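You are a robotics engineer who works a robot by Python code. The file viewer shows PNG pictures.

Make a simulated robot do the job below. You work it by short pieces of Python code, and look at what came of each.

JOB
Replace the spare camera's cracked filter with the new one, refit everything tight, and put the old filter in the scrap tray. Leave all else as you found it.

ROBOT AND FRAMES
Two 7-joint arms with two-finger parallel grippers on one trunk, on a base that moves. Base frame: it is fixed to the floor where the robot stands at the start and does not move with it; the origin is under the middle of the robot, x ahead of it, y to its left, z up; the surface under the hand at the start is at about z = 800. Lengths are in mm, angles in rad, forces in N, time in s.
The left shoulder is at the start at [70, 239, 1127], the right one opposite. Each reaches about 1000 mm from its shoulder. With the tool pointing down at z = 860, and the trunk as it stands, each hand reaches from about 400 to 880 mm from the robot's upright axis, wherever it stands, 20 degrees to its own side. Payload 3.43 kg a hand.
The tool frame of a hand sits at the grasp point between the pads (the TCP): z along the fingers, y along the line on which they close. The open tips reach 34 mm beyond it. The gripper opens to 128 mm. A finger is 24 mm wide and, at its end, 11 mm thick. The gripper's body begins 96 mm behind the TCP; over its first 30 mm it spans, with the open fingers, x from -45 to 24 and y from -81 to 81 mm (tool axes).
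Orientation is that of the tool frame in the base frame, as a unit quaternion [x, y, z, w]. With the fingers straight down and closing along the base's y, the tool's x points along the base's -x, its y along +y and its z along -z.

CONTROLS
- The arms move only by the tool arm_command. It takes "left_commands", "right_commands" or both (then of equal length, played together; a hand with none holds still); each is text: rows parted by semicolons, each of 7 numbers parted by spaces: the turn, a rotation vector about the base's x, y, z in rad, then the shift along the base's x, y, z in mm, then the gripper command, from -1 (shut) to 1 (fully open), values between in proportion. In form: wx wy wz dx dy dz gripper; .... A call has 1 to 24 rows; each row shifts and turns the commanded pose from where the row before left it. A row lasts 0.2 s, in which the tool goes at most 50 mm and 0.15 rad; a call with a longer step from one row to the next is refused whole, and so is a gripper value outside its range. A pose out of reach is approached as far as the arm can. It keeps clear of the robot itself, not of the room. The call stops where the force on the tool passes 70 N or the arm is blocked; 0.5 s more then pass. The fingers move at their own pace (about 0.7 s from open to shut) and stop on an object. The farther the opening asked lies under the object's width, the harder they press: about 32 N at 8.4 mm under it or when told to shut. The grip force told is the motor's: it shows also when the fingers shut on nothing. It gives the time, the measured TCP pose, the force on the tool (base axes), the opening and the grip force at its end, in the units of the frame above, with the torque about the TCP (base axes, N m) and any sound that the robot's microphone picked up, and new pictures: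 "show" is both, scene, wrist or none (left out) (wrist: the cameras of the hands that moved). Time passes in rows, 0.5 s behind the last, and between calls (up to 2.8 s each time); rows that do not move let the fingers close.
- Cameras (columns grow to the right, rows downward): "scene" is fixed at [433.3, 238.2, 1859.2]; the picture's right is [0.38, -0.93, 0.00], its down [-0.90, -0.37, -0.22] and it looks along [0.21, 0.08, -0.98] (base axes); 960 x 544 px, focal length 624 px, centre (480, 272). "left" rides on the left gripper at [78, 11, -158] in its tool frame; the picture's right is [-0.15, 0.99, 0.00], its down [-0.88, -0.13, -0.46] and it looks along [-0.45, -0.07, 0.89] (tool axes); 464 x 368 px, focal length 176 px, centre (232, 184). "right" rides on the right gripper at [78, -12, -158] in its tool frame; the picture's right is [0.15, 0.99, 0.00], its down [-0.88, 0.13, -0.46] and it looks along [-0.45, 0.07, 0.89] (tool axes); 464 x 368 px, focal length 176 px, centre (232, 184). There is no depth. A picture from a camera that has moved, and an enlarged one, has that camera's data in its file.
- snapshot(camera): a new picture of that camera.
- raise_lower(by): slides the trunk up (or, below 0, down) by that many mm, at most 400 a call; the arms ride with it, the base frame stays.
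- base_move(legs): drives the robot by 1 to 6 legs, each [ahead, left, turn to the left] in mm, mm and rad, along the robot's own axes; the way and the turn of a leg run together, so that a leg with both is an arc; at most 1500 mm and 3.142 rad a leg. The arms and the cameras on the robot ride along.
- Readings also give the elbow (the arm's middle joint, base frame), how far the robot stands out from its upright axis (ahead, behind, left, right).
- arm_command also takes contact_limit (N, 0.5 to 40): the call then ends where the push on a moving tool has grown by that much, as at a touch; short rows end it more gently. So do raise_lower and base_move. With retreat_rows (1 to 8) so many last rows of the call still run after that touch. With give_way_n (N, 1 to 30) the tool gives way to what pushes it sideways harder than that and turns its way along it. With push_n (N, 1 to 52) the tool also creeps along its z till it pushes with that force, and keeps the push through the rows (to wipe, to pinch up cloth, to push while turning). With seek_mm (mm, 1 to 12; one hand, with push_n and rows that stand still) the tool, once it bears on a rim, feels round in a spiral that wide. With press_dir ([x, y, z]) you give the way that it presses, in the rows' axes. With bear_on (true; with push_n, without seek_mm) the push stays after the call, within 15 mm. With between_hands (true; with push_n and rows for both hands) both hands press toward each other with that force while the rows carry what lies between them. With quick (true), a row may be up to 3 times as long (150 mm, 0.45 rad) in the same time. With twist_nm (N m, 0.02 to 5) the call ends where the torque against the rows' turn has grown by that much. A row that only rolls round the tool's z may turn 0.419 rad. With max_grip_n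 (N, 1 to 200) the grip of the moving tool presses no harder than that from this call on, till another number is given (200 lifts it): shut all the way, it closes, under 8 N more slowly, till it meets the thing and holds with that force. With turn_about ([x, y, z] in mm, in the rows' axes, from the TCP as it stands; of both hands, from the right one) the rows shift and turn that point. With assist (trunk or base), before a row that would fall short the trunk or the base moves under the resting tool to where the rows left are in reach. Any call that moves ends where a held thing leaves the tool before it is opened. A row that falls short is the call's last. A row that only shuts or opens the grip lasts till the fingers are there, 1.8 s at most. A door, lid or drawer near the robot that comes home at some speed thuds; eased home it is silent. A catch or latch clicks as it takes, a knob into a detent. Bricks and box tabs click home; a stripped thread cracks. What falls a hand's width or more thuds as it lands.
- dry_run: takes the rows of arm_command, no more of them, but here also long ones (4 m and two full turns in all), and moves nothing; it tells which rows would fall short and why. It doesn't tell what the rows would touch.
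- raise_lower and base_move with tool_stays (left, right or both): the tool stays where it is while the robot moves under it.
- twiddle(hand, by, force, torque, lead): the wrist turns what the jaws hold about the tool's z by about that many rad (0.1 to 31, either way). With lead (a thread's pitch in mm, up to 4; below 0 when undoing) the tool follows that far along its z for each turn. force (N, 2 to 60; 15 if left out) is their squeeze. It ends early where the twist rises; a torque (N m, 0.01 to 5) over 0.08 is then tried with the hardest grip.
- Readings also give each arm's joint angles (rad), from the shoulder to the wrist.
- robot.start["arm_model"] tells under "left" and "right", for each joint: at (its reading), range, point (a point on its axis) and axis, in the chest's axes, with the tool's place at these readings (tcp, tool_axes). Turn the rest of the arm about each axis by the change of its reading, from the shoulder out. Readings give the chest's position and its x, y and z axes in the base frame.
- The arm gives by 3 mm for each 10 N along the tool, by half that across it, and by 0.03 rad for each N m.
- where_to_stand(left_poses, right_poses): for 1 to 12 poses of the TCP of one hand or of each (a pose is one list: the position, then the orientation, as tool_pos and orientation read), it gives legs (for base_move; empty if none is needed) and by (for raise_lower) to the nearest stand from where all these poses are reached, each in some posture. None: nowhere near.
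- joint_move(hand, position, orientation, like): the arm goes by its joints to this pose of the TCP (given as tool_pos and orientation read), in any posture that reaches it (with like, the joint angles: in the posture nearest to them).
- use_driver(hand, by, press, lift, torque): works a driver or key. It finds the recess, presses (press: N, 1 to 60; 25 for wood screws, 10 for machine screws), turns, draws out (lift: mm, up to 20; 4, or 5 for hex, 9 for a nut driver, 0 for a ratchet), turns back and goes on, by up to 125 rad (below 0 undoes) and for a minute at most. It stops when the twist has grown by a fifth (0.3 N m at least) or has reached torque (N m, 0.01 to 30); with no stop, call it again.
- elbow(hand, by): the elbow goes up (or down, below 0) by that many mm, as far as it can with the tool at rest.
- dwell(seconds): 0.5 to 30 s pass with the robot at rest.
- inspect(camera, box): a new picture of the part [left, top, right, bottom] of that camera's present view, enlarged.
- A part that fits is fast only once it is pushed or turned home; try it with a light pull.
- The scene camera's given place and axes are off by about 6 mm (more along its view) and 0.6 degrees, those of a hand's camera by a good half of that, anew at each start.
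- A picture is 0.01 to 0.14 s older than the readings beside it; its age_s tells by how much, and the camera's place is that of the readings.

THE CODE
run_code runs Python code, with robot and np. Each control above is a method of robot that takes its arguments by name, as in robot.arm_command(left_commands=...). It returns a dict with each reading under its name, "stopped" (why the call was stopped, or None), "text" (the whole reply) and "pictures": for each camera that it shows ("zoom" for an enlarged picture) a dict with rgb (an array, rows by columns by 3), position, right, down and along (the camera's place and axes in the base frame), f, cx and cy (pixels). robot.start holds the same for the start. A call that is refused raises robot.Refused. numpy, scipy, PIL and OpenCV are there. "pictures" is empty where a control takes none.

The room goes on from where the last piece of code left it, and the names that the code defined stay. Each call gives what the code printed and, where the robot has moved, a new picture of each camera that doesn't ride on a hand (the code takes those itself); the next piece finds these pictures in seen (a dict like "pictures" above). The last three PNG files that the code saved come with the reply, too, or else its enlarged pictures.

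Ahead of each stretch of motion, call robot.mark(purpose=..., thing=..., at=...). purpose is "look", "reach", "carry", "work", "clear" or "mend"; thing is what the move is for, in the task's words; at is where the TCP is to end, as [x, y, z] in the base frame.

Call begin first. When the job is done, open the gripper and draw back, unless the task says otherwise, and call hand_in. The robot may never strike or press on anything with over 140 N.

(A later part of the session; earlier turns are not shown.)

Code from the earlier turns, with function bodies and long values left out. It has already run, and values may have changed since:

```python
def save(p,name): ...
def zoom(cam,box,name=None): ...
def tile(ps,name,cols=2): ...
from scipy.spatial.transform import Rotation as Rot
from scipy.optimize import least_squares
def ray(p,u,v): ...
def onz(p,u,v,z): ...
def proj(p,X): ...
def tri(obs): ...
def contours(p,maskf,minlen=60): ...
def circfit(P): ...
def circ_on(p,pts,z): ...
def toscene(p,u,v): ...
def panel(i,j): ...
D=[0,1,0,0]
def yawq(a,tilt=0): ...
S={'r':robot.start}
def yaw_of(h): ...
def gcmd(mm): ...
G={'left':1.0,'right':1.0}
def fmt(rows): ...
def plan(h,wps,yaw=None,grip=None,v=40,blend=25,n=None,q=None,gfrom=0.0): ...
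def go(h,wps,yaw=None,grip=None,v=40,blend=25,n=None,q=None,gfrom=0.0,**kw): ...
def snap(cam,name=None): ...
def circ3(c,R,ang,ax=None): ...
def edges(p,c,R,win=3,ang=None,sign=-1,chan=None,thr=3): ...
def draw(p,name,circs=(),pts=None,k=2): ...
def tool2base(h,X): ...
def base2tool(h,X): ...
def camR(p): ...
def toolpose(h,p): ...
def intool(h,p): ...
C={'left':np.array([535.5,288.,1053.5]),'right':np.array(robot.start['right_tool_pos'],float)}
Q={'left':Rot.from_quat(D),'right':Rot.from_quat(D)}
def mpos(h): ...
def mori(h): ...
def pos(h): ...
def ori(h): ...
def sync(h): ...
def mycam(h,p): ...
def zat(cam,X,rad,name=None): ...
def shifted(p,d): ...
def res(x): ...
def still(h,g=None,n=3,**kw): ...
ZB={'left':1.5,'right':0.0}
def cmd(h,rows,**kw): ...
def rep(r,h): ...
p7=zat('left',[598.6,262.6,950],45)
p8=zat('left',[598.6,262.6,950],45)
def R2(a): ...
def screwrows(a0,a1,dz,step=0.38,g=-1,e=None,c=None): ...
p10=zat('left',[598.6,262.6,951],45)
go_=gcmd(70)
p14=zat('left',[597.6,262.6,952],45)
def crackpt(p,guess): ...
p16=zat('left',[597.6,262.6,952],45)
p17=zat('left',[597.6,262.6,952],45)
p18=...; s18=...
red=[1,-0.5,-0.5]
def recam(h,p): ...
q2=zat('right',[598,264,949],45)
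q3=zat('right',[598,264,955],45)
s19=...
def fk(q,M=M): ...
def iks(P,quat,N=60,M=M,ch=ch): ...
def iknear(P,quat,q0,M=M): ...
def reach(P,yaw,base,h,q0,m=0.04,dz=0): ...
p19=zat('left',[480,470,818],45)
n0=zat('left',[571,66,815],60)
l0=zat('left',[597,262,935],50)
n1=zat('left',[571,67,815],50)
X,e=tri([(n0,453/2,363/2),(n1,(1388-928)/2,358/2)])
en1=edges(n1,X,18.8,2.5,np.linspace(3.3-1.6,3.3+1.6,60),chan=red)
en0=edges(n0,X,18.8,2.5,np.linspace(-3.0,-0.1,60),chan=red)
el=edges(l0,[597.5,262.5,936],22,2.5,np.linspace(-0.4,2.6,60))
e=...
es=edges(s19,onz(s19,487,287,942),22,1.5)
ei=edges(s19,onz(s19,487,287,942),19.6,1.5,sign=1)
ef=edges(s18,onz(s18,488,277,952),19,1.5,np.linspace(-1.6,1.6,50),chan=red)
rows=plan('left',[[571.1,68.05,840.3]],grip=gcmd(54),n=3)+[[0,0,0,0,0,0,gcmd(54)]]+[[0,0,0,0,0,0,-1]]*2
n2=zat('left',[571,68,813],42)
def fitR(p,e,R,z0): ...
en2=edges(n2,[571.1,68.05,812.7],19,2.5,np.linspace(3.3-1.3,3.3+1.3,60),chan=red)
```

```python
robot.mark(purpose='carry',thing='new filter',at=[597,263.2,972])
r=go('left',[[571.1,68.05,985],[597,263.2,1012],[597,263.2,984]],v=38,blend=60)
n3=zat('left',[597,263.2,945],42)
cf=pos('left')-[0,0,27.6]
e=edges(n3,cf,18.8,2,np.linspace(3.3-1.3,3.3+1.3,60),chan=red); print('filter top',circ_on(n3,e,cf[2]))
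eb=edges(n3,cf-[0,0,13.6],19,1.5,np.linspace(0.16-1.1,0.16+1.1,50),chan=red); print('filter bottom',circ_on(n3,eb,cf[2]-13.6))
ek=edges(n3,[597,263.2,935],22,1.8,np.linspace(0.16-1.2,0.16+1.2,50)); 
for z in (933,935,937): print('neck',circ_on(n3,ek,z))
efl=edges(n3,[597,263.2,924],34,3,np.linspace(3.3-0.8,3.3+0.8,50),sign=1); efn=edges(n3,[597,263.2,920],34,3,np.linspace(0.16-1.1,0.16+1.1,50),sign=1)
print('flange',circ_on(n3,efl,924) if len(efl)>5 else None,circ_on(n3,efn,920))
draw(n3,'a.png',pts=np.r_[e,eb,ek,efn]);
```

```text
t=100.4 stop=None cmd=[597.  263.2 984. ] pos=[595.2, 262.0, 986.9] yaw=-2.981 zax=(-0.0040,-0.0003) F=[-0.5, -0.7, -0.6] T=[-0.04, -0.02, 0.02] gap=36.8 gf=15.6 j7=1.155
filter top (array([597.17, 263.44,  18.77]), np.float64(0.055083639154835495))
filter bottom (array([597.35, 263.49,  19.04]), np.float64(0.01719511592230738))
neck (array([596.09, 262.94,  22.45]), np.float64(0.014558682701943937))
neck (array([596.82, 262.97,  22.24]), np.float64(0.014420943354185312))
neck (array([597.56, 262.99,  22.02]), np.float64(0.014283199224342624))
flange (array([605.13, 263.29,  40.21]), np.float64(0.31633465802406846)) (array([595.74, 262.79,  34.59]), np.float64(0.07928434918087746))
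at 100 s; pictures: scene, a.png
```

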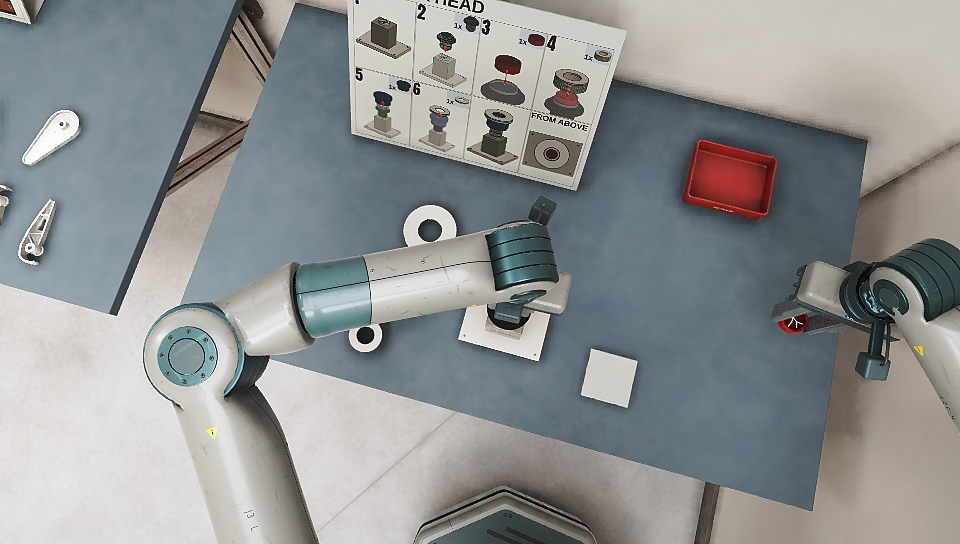

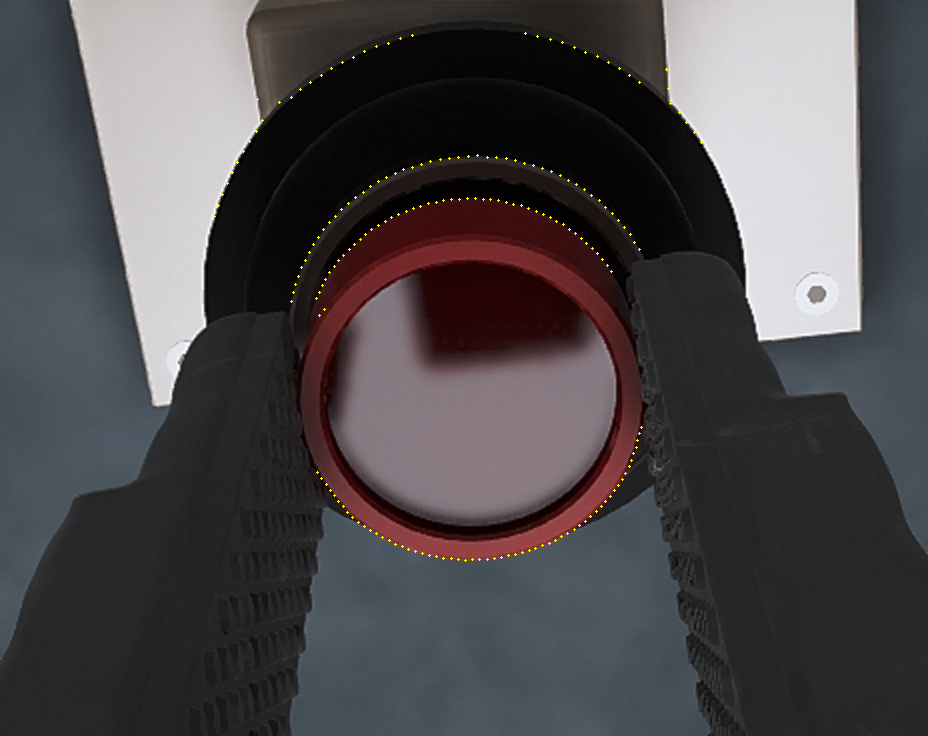

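```python
def cmd(h,rows,**kw):
    r=robot.arm_command(**{h+'_commands':fmt(rows)},**kw); S['r']=r; G[h]=rows[-1][6]
    for w in rows: C[h]=C[h]+np.array(w[3:6]); Q[h]=Rot.from_rotvec(w[:3])*Q[h]
    A=np.array(rows)
    if r['stopped'] or 'push_n' in kw:
        import re
        m=re.search(r'row (\d+)',r['stopped'] or ''); k=int(m.group(1))-1 if m else len(rows)
        if k<len(rows): C[h][:2]-=A[k+1:,3:5].sum(0)+A[k,3:5]*0.8
        if np.abs(A[:,5]).max()>1e-6 or 'push_n' in kw: C[h][2]=mpos(h)[2]-ZB[h]
        if r['stopped'] and np.abs(A[:,2]).max()>1e-3: Q[h]=Rot.from_quat(yawq((mori(h)*Rot.from_quat(D).inv()).as_rotvec()[2]))
    rep(r,h); return r
ZB['left']=3.2
r=cmd('left',[[0,0,0,-0.2,-0.45,-2.5,-1],[0,0,0,0,0,-2.5,-1]]+[[0,0,0,0,0,-1.0,-1]]*11,contact_limit=3)
n4=zat('left',[597,263.2,943],42)
def relfit(n):
    cf=n['tcp']-[0,0,27.6]
    e=edges(n,cf,18.8,2,np.linspace(3.3-1.3,3.3+1.3,60),chan=red); print('filter top',circ_on(n,e,cf[2]),cf)
    ek=edges(n,[597,263.,cf[2]-10.4],22.2,1.3,np.linspace(0.16-1.2,0.16+1.2,50)); print('neck',circ_on(n,ek,cf[2]-10.4))
    return np.r_[e,ek]
def bright(p,g=0.55): q=dict(p); q['rgb']=(255*(np.asarray(p['rgb'])/255.)**g).astype('uint8'); return q
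draw(bright(n4),'a.png',pts=relfit(n4));
```

```text
t=103.0 stop=stopped in row 10 (left hand): the force on the tool changed by as much as was asked; the commanded pose now lies on the row's line, as far along as the tool got cmd=[596.8  262.75 972.9 ] pos=[595.6, 262.1, 976.1] yaw=-2.981 zax=(-0.0040,-0.0003) F=[-1.1, -0.5, -0.3] T=[-0.06, 0.03, -0.04] gap=36.8 gf=15.7 j7=1.157
filter top (array([596.88, 263.03,  18.74]), np.float64(0.044055469544950654)) [596.8  262.75 945.3 ]
neck (array([596.34, 262.67,  22.39]), np.float64(0.02152931888462639))
at 103 s; pictures: scene, a.png
```

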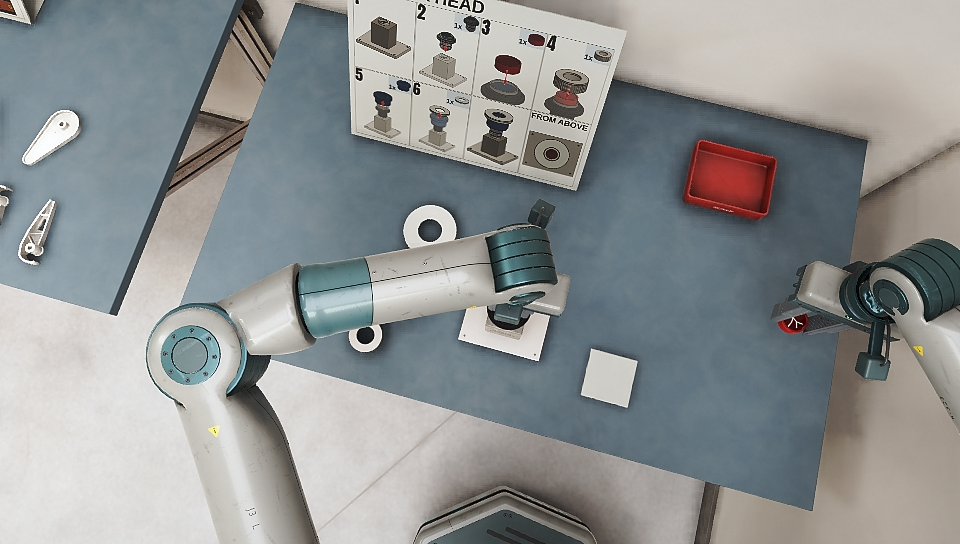

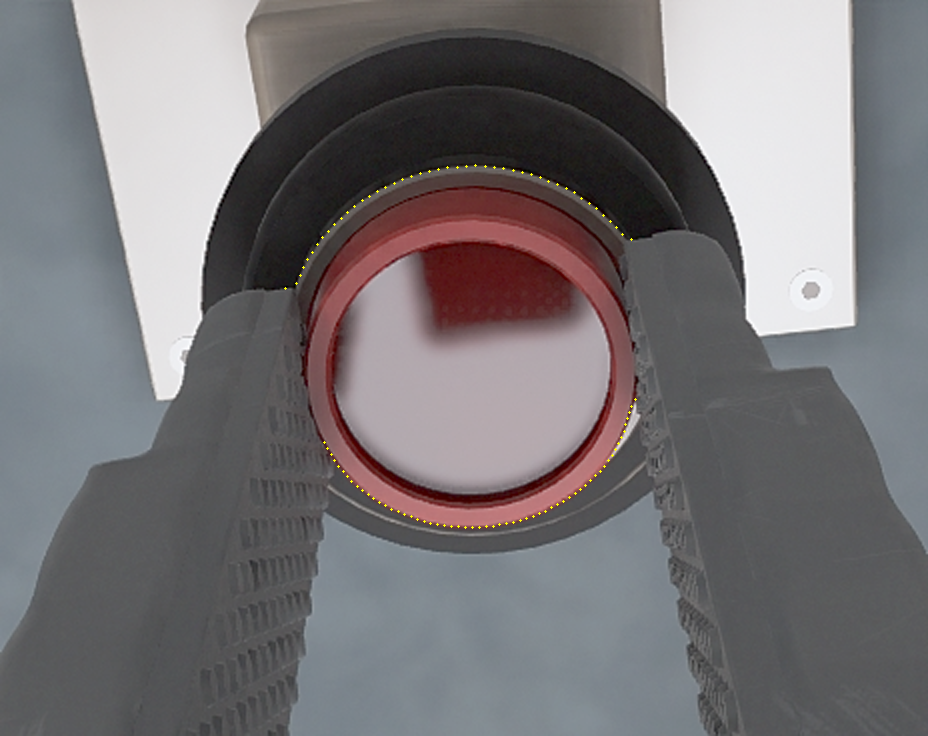

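```python
rows=plan('left',[[596.8,262.75,1015],[480,470.5,990],[480,470.5,850]],v=42,blend=50,grip=gcmd(76),gfrom=0.1)
t=robot.dry_run(left_commands=fmt(rows+[[0,0,0,0,0,-14,0]]))['text']; print(t)
if 'every row' in t:
    robot.mark(purpose='clear',thing='new filter',at=[596.8,262.8,1000])
    still('left',gcmd(54),1)
    n5=zat('left',[597,263.2,943],42); relfit(n5)
    robot.mark(purpose='reach',thing='knurled retaining ring',at=[480,470.5,836])
    r=go('left',[[596.8,262.75,1015],[480,470.5,990],[480,470.5,846]],v=42,blend=50,grip=gcmd(76),gfrom=0.1)
    print(r['left_joint angles'])
    k1=zat('left',[480,470,817],45)
    ek1=edges(k1,[480,470.5,816],27.3,3,np.linspace(3.3-1.7,3.3+1.7,70)); print(fitR(k1,ek1,27.3,816))
    for p in (p19,p18,p17,p7):
        y=(p['R']*Rot.from_quat(D).inv()).as_rotvec()[2]
        e=edges(p,p['tcp']-[0,0,21],27.3,2,np.linspace(y-1.4,y+1.4,70)); f=fitR(p,e,27.3,p['tcp'][2]-21); print('ref rel',f[0]-p['tcp'],f[1:])
    draw(k1,'a.png',pts=ek1)
    s20=zat('scene',[595,257,950],45); tile([s18,s20],'c.png')
```

```text
every row is in reach
t=103.7 stop=None cmd=[596.8  262.75 972.9 ] pos=[597.1, 261.5, 974.5] yaw=-2.981 zax=(-0.0060,-0.0005) F=[-0.2, 0.1, -0.1] T=[-0.01, 0.01, 0.0] gap=53.9 gf=0.0 j7=1.155
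    {'left_mean force': [-0.22, -0.14, -0.1], 'right_mean force': [0.06, 0.17, -0.26]}
filter top (array([596.05, 262.88,  18.84]), np.float64(0.033099796409914006)) [596.8  262.75 945.3 ]
neck (array([596.14, 262.7 ,  21.84]), np.float64(0.06978267370610425))
t=106.7 stop=None cmd=[480.  470.5 846. ] pos=[477.8, 470.0, 847.8] yaw=-2.983 zax=(-0.0017,-0.0041) F=[-0.6, -0.7, 0.5] T=[0.0, -0.02, 0.0] gap=75.9 gf=0.0 j7=0.831
[1.656, 1.354, -1.787, 2.026, -1.613, 1.442, 0.831]
(array([479.97, 469.18, 815.63]), 0.028, 70)
ref rel [ -0.45  -0.4  -20.33] (0.029, 70)
ref rel [ -0.48   0.1  -20.88] (0.027, 70)
ref rel [ -0.55  -0.16 -20.99] (0.027, 70)
ref rel [ -1.06  -0.07 -21.68] (0.028, 70)
at 107 s; pictures: scene, a.png, c.png
```

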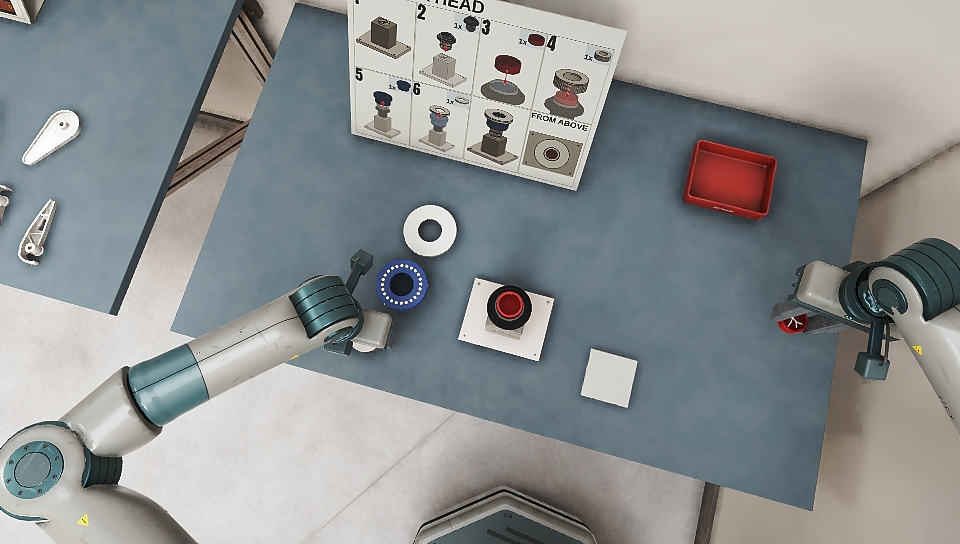

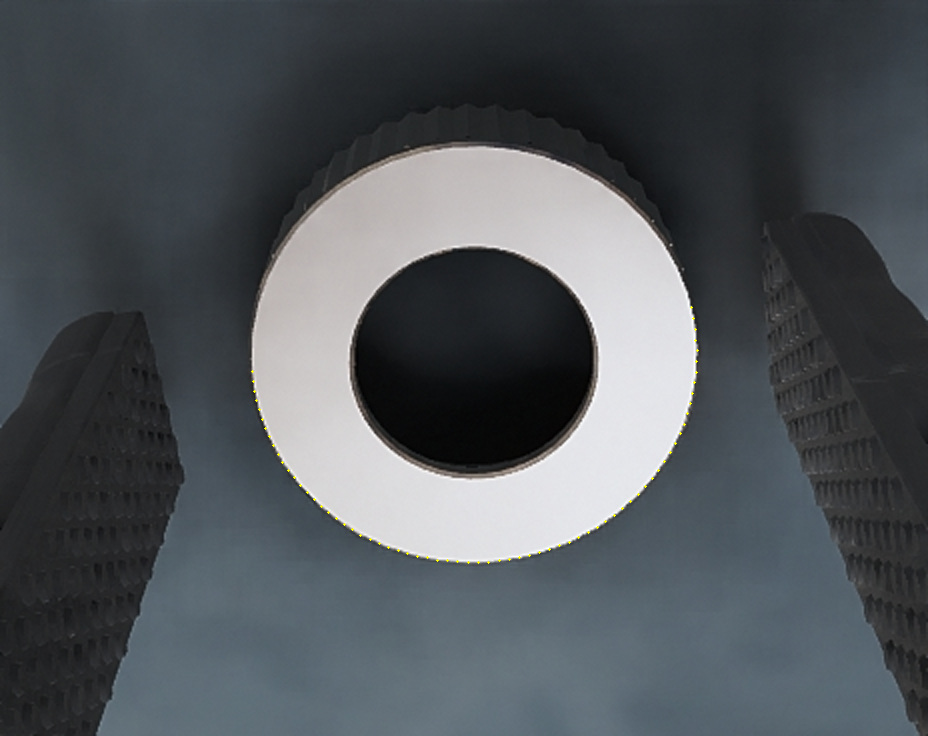

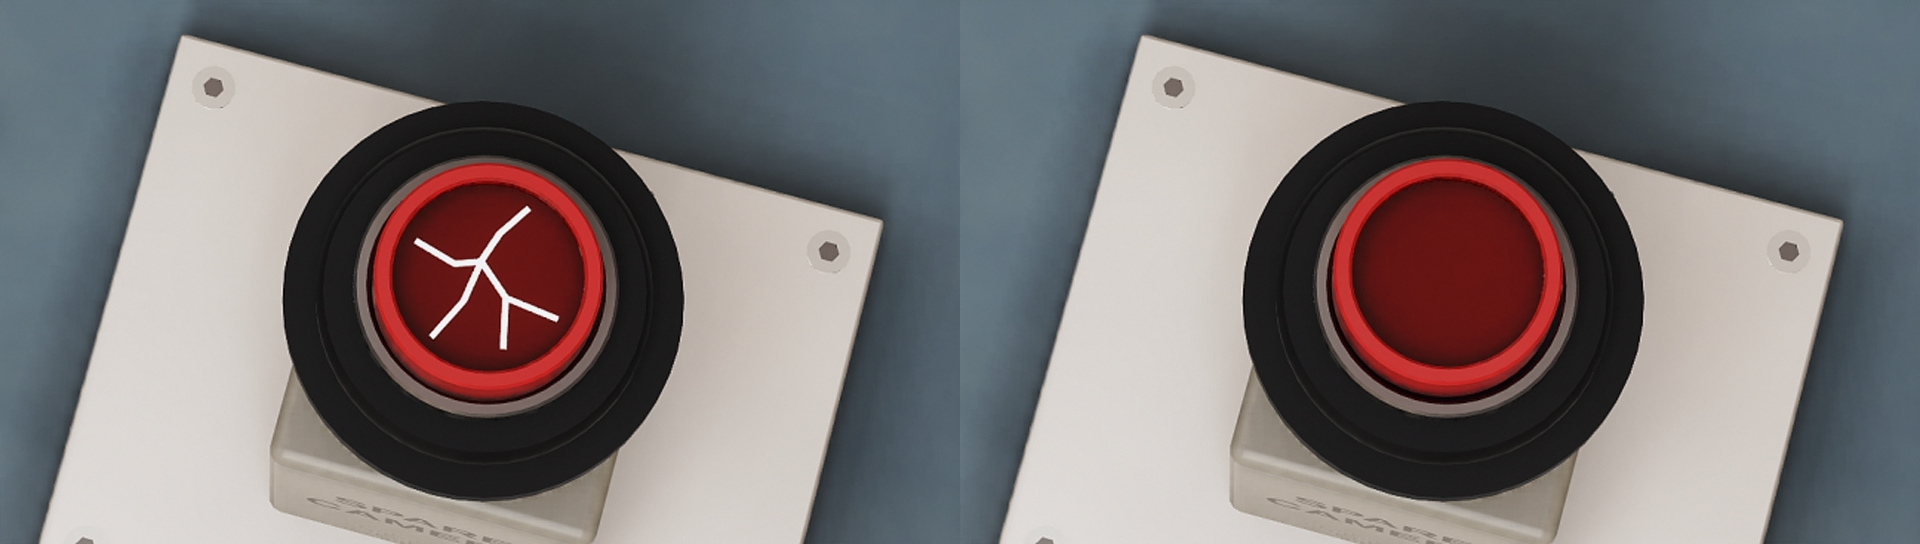

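```python
rows=plan('left',[[479.8,469.15,836.6]],grip=gcmd(66),n=2)+[[0,0,0,0,0,0,gcmd(66)]]+[[0,0,0,0,0,0,-1]]*2
r=cmd('left',rows,max_grip_n=32)
def ringrel(p):
    y=(p['R']*Rot.from_quat(D).inv()).as_rotvec()[2]
    e=edges(p,p['tcp']-[0,0,21],27.3,2,np.linspace(y-1.4,y+1.4,70)); f=fitR(p,e,27.3,p['tcp'][2]-21); return f[0],e
k2=zat('left',[480,470,817],45); print('in hand',ringrel(k2)[0]-pos('left'))
robot.mark(purpose='carry',thing='knurled retaining ring',at=[596.7,262.8,973])
r=go('left',[[479.8,469.15,990],[596.7,262.8,1022],[596.7,262.8,991]],v=38,blend=60,yaw=5.0)
k3=zat('left',[596.7,262.8,955],45)
def align(p,zf=920):
    y=(p['R']*Rot.from_quat(D).inv()).as_rotvec()[2]
    c,e=ringrel(p)
    ef=edges(p,[597,262.8,zf],34.3,2.5,np.linspace(y+np.pi-1.15,y+np.pi+1.15,60),sign=1)
    f=fitR(p,ef,34.3,zf)
    P=np.array([onz(p,u,v,zf) for u,v in ef])[:,:2]
    g=least_squares(lambda x:np.linalg.norm(P-x,axis=1)-34.3,[597,262.8],loss='cauchy',f_scale=0.15).x
    print('ring',c,'flange',f,'flange@z',g); return np.r_[e,ef]
for p in (p10,p14,p16,p7,p8): align(p,921.5)
draw(bright(k3,0.7),'a.png',pts=align(k3,920.5));
```

```text
t=108.6 stop=None cmd=[479.8  469.15 836.6 ] pos=[479.6, 468.4, 839.6] yaw=-2.983 zax=(-0.0037,-0.0043) F=[-0.2, 0.1, -0.5] T=[-0.03, 0.01, -0.04] gap=54.5 gf=31.9 j7=0.834
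    {'left_mean force': [-0.09, 0.04, 0.05], 'right_mean force': [0.0, -0.13, -0.43]}
in hand [  0.12   0.17 -21.69]
t=112.4 stop=None cmd=[596.7 262.8 991. ] pos=[595.1, 261.1, 993.8] yaw=-1.285 zax=(0.0004,-0.0028) F=[0.1, -0.6, -0.9] T=[-0.02, -0.01, 0.01] gap=54.5 gf=31.9 j7=2.847
ring [597.35 263.22 953.72] flange (array([597.89, 261.29, 915.95]), 0.045, 60) flange@z [597.94 262.39]
ring [596.88 262.81 954.63] flange (array([597.43, 261.06, 916.21]), 0.052, 60) flange@z [597.46 262.1 ]
ring [597.01 262.5  955.2 ] flange (array([597.4 , 260.9 , 916.43]), 0.047, 60) flange@z [597.39 261.91]
ring [597.54 262.53 949.32] flange (array([599.11, 262.3 , 913.23]), 0.028, 60) flange@z [597.63 262.68]
ring [598.43 261.46 949.81] flange (array([599.07, 262.94, 913.39]), 0.033, 60) flange@z [598.38 261.62]
ring [596.44 262.98 969.29] flange (array([598.01, 261.06, 914.18]), 0.039, 60) flange@z [598.19 262.27]
at 112 s; pictures: scene, a.png
```

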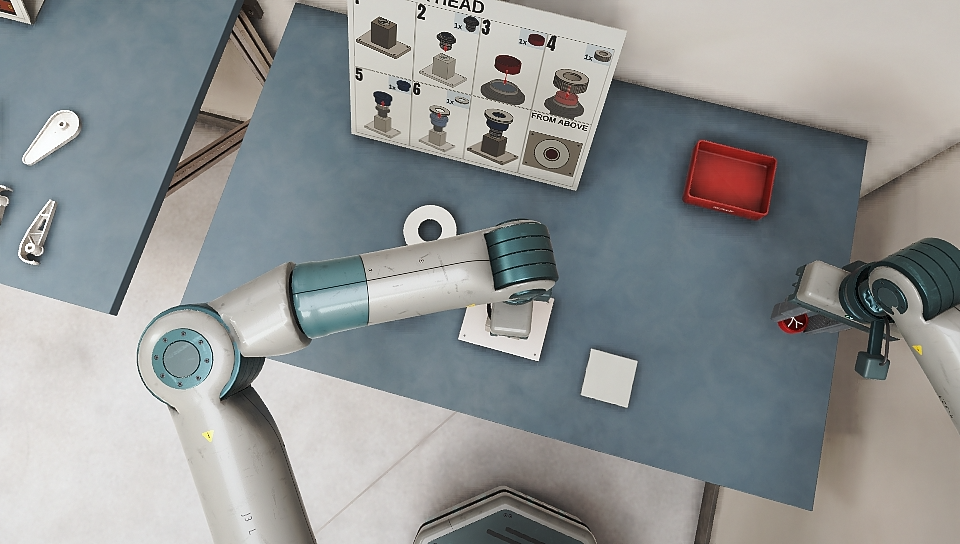

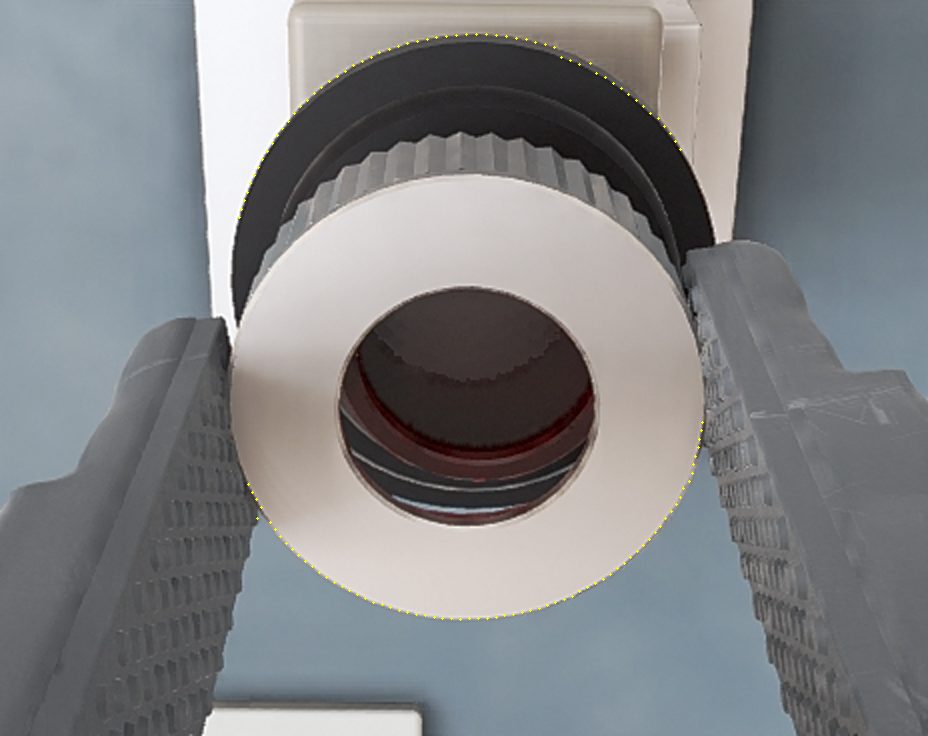

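```python
r=cmd('left',[[0,0,0,0.85,0,-2.5,-1]]+[[0,0,0,0,0,-2.5,-1]]*4+[[0,0,0,0,0,-1.0,-1]]*11,contact_limit=3)
k4=zat('left',[597.5,262.8,950],45)
draw(bright(k4,0.7),'a.png',pts=align(k4,920.5));
```

```text
t=114.6 stop=stopped in row 9 (left hand): the force on the tool changed by as much as was asked; the commanded pose now lies on the row's line, as far along as the tool got cmd=[597.55 262.8  978.1 ] pos=[596.2, 262.9, 981.3] yaw=-1.285 zax=(-0.0020,-0.0060) F=[0.1, -0.9, 1.1] T=[-0.09, 0.01, -0.01] gap=54.5 gf=32.2 j7=2.845
ring [597.27 262.96 956.38] flange (array([597.65, 260.35, 914.29]), 0.038, 60) flange@z [597.78 261.58]
at 115 s; pictures: scene, a.png
```

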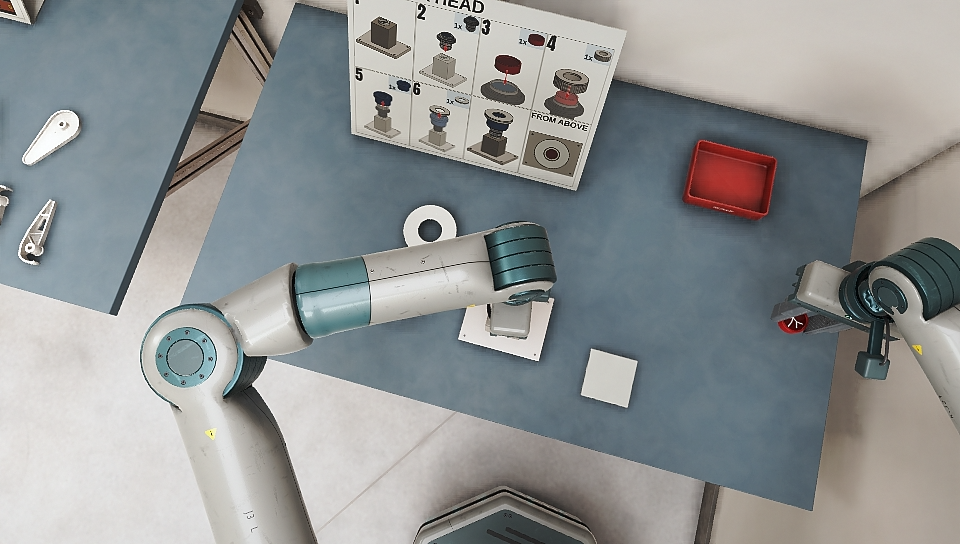

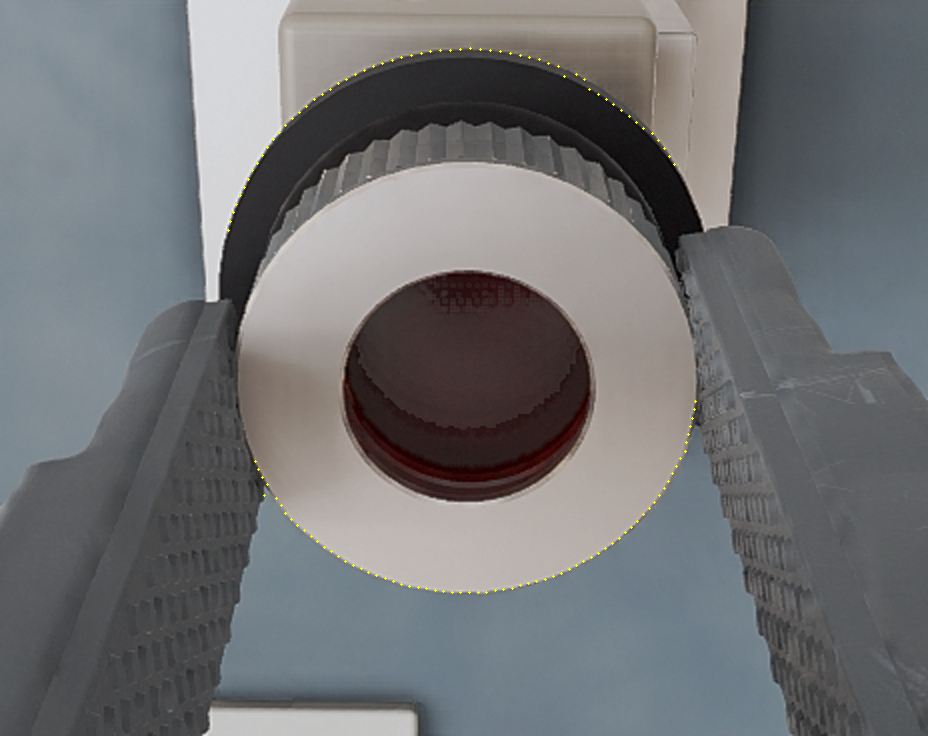

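```python
r=cmd('left',[[0,0,0,-0.1,-0.8,0,-1]]+[[0,0,0,0,0,-0.8,-1]]*9,contact_limit=4)
k5=zat('left',[597.5,262.8,950],45)
draw(bright(k5,0.7),'a.png',pts=align(k5,920.5));
```

```text
t=116.7 stop=stopped in row 8 (left hand): the force on the tool changed by as much as was asked; the commanded pose now lies on the row's line, as far along as the tool got cmd=[597.45 262.   975.3 ] pos=[595.3, 261.6, 978.5] yaw=-1.285 zax=(0.0020,-0.0040) F=[1.3, 2.3, 0.8] T=[0.06, -0.09, -0.01] gap=54.5 gf=32.2 j7=2.852
ring [597.2  262.25 953.54] flange (array([597.56, 260.62, 914.23]), 0.038, 60) flange@z [597.72 261.86]
at 117 s; pictures: scene, a.png
```

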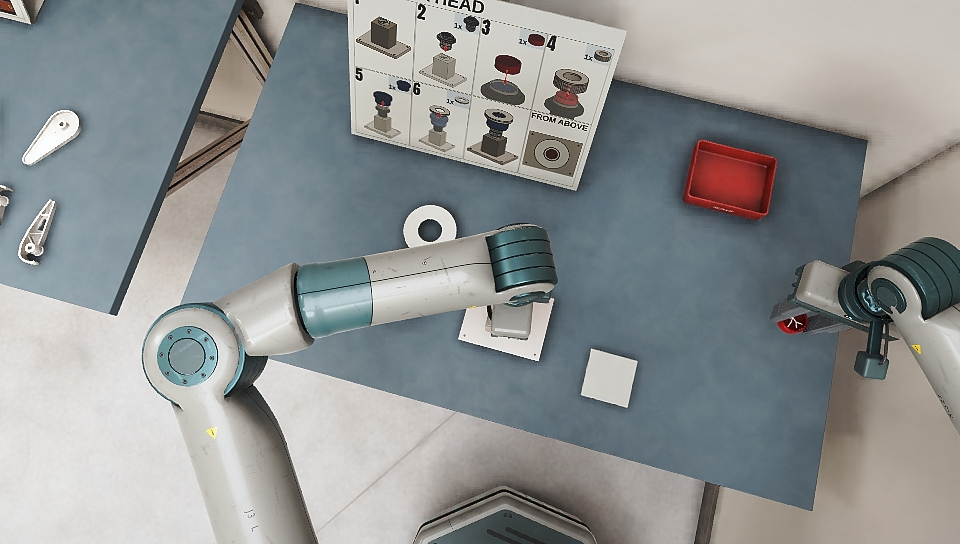

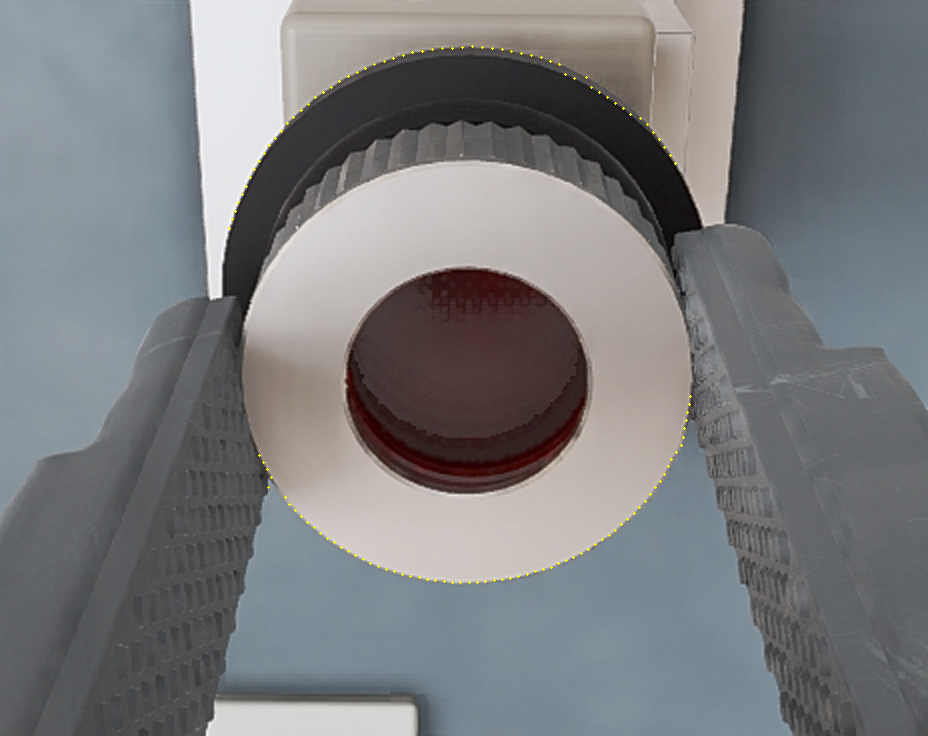

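```python
robot.mark(purpose='work',thing='knurled retaining ring',at=[597.5,262.3,973])
cR=np.array([597.5,262.35]); eR=np.array([0.,0.])
rows=[[0,0,-0.1,0,0,-0.8,-1],[0,0,-0.2,0,0,-0.7,-1]]+screwrows(4.7,-0.7,-0.9,step=0.36)
r=cmd('left',rows,twist_nm=0.3)
k6=zat('left',[597.5,262.8,950],45)
draw(bright(k6,0.7),'a.png',pts=align(k6,920.5));
```

```text
t=120.8 stop=None cmd=[597.5  262.35 972.9 ] pos=[595.7, 260.7, 976.6] yaw=-0.707 zax=(0.0012,-0.0026) F=[0.6, -1.2, 2.5] T=[0.09, 0.0, 0.01] gap=54.5 gf=31.9 j7=-2.829
ring [597.34 262.32 950.76] flange (array([598.34, 261.23, 912.69]), 0.046, 60) flange@z [597.62 262.54]
at 121 s; pictures: scene, a.png
```

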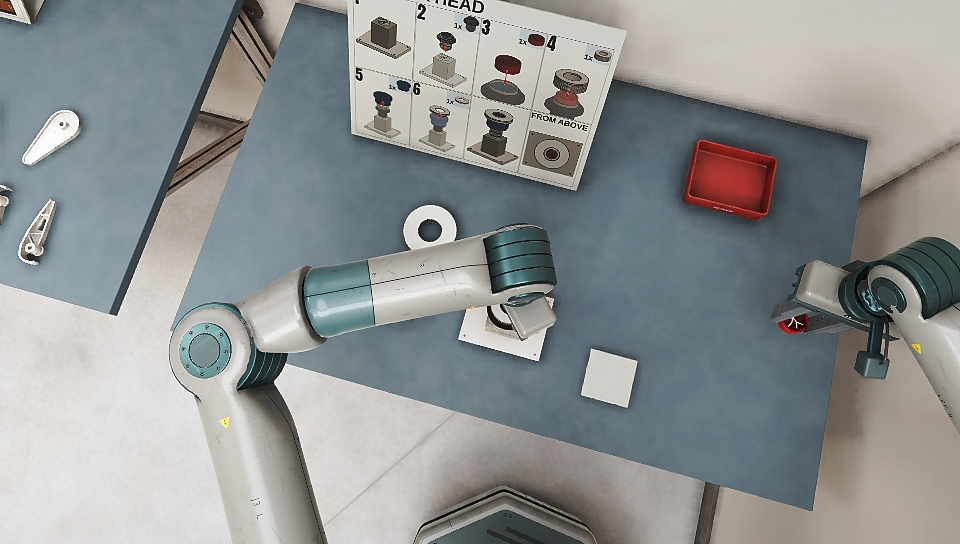

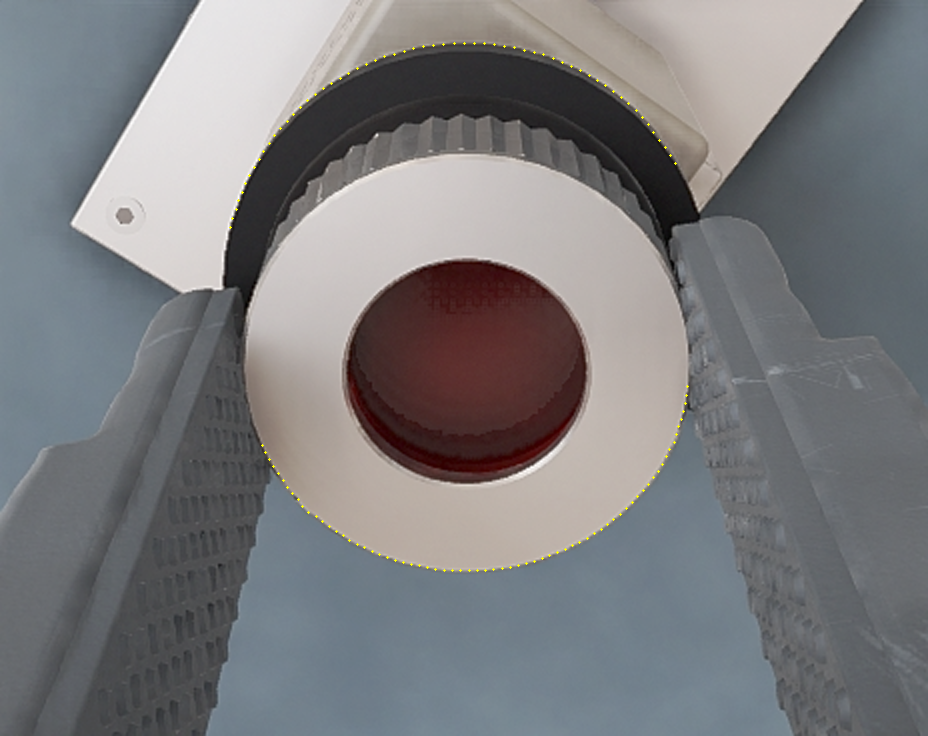

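```python
def regrip(a0,a1,dz):
    return cmd('left',[[0,0,0,0,0,dz,go_],[0,0,0,0,0,0,go_]]+screwrows(a0,a1,0,step=0.4,g=go_)+[[0,0,0,0,0,0,go_],[0,0,0,0,0,0,-1],[0,0,0,0,0,0,-1]])
robot.mark(purpose='work',thing='knurled retaining ring',at=[597.5,262.3,971])
regrip(-0.7,5.0,0.5)
r=cmd('left',screwrows(5.0,-0.7,-1.4,step=0.38),twist_nm=0.3)
k7=zat('left',[597.5,262.8,950],45); align(k7,920.5)
if not r['stopped']:
    regrip(-0.7,4.6,0.3)
    r=cmd('left',screwrows(4.6,0.1,-1.1,step=0.38)+[[0,0,-0.16,0,0,-0.03,-1]]*5,twist_nm=0.3)
    k7=zat('left',[597.5,262.8,950],45)
draw(bright(k7,0.7),'a.png',pts=align(k7,920.5));
```

```text
t=125.9 stop=None cmd=[597.5  262.35 973.4 ] pos=[595.5, 260.5, 976.1] yaw=-1.283 zax=(0.0032,-0.0024) F=[3.4, -0.5, 0.1] T=[0.01, -0.03, 0.01] gap=55.1 gf=31.9 j7=2.857
    {'left_mean force': [1.39, 0.16, -0.07], 'right_mean force': [-0.14, 0.09, -0.51]}
t=129.5 stop=None cmd=[597.5  262.35 972.  ] pos=[596.5, 260.2, 974.9] yaw=-0.702 zax=(0.0038,-0.0014) F=[1.5, -0.8, 2.7] T=[0.03, 0.0, 0.01] gap=55.1 gf=32.1 j7=-2.826
ring [597.13 262.5  950.78] flange (array([598.23, 261.2 , 913.12]), 0.036, 60) flange@z [597.55 262.45]
t=134.6 stop=None cmd=[597.5  262.35 972.3 ] pos=[596.4, 260.4, 974.4] yaw=-1.684 zax=(-0.0017,-0.0042) F=[-2.7, 0.1, 1.3] T=[0.04, -0.03, 0.01] gap=54.4 gf=31.8 j7=2.454
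    {'left_mean force': [-0.76, 0.57, 0.11], 'right_mean force': [0.31, -0.15, -0.02]}
t=138.4 stop=None cmd=[597.5  262.35 971.05] pos=[596.8, 261.6, 974.8] yaw=-0.707 zax=(-0.0007,-0.0019) F=[-2.9, 1.6, 0.6] T=[0.04, 0.01, 0.0] gap=54.4 gf=31.9 j7=-2.831
ring [597.43 262.25 950.13] flange (array([598.51, 261.08, 913.65]), 0.033, 60) flange@z [597.86 262.23]
at 138 s; pictures: scene, a.png
```

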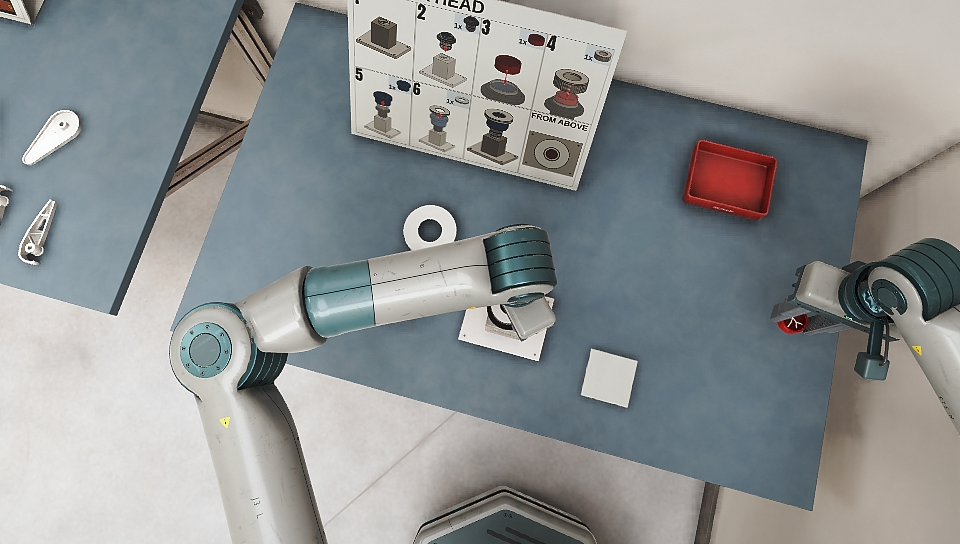

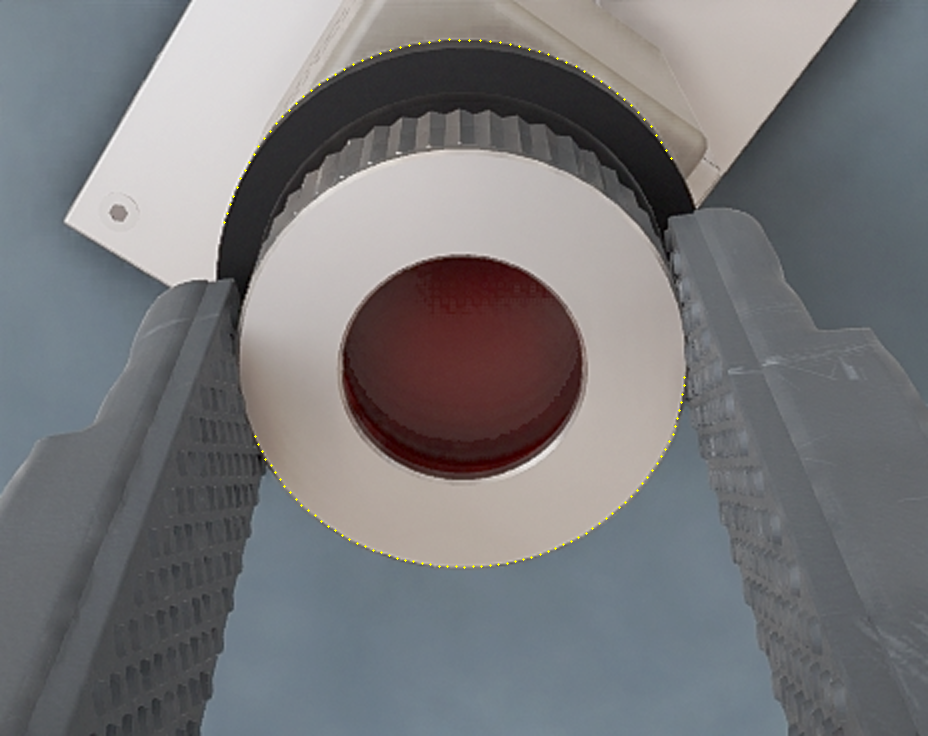

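```python
regrip(-0.7,2.4,0.0)
r=cmd('left',[[0,0,-0.12,0,0,-0.025,-1]]*24,twist_nm=0.25)
k8=zat('left',[597.5,262.8,950],45)
draw(bright(k8,0.7),'a.png',pts=align(k8,920.5));
```

```text
t=142.2 stop=None cmd=[597.5  262.35 971.05] pos=[596.9, 261.5, 974.4] yaw=2.399 zax=(-0.0015,-0.0037) F=[1.7, 0.4, 0.1] T=[0.0, -0.04, -0.03] gap=54.4 gf=32.2 j7=0.267
    {'left_mean force': [1.12, 0.15, 0.24], 'right_mean force': [-0.02, 0.1, -0.29]}
t=146.7 stop=stopped in row 19 (left hand): the torque grew by the amount asked; the commanded pose is now the measured one cmd=[597.5  262.35 970.1 ] pos=[596.1, 260.6, 973.3] yaw=0.220 zax=(-0.0044,0.0035) F=[-0.7, 0.7, 0.0] T=[-0.02, -0.04, -0.13] gap=54.6 gf=32.4 j7=-1.904
ring [597.97 262.29 949.37] flange (array([599.38, 262.35, 913.51]), 0.034, 60) flange@z [598.05 262.42]
at 147 s; pictures: scene, a.png
```

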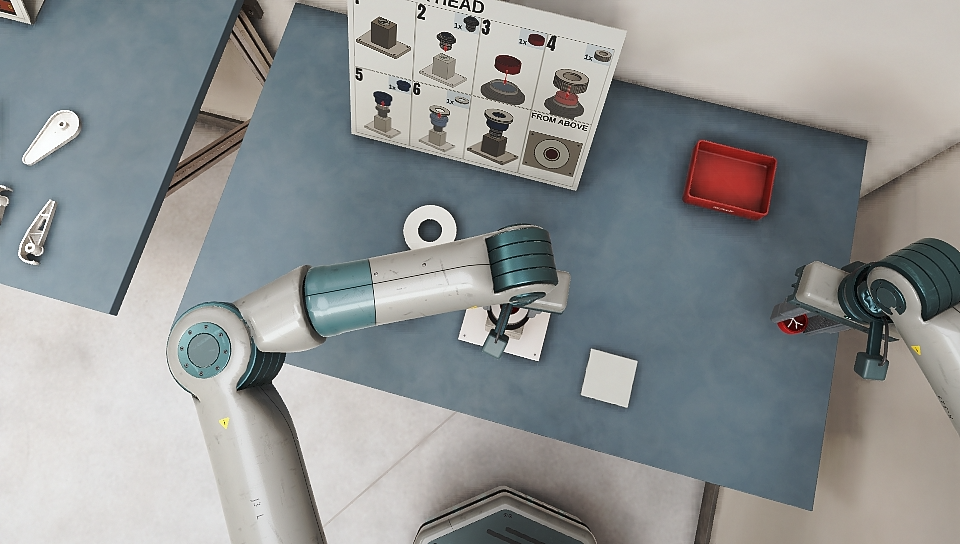

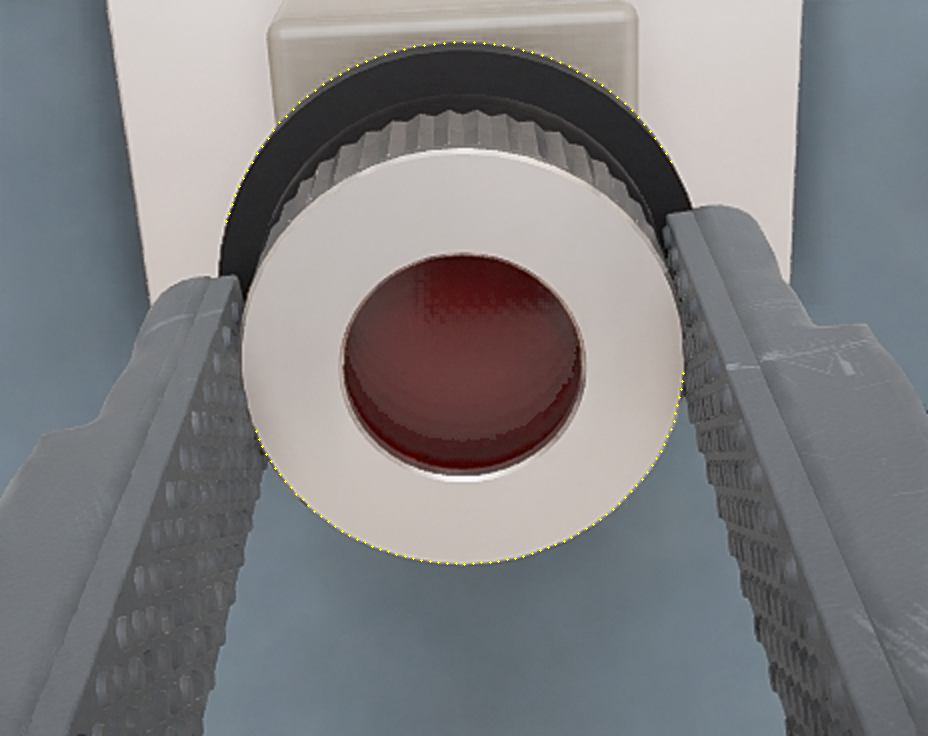

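```python
r=cmd('left',[[0,0,-0.015,0,0,0,-1]]*20,twist_nm=0.7)
k9=zat('left',[597.5,262.8,950],45)
tile([draw(bright(k8,0.7),None),draw(bright(k9,0.7),None,pts=align(k9,920.5))],'a.png')
```

```text
t=147.9 stop=stopped in row 5 (left hand): the torque grew by the amount asked; the commanded pose is now the measured one cmd=[597.5  262.35 970.1 ] pos=[595.7, 260.6, 973.3] yaw=0.208 zax=(-0.0084,0.0031) F=[0.3, -0.5, -0.8] T=[0.0, -0.02, -0.13] gap=54.6 gf=31.8 j7=-1.918
ring [598.42 262.41 949.41] flange (array([599.9 , 262.48, 913.44]), 0.029, 60) flange@z [598.54 262.57]
at 148 s; pictures: scene, a.png
```

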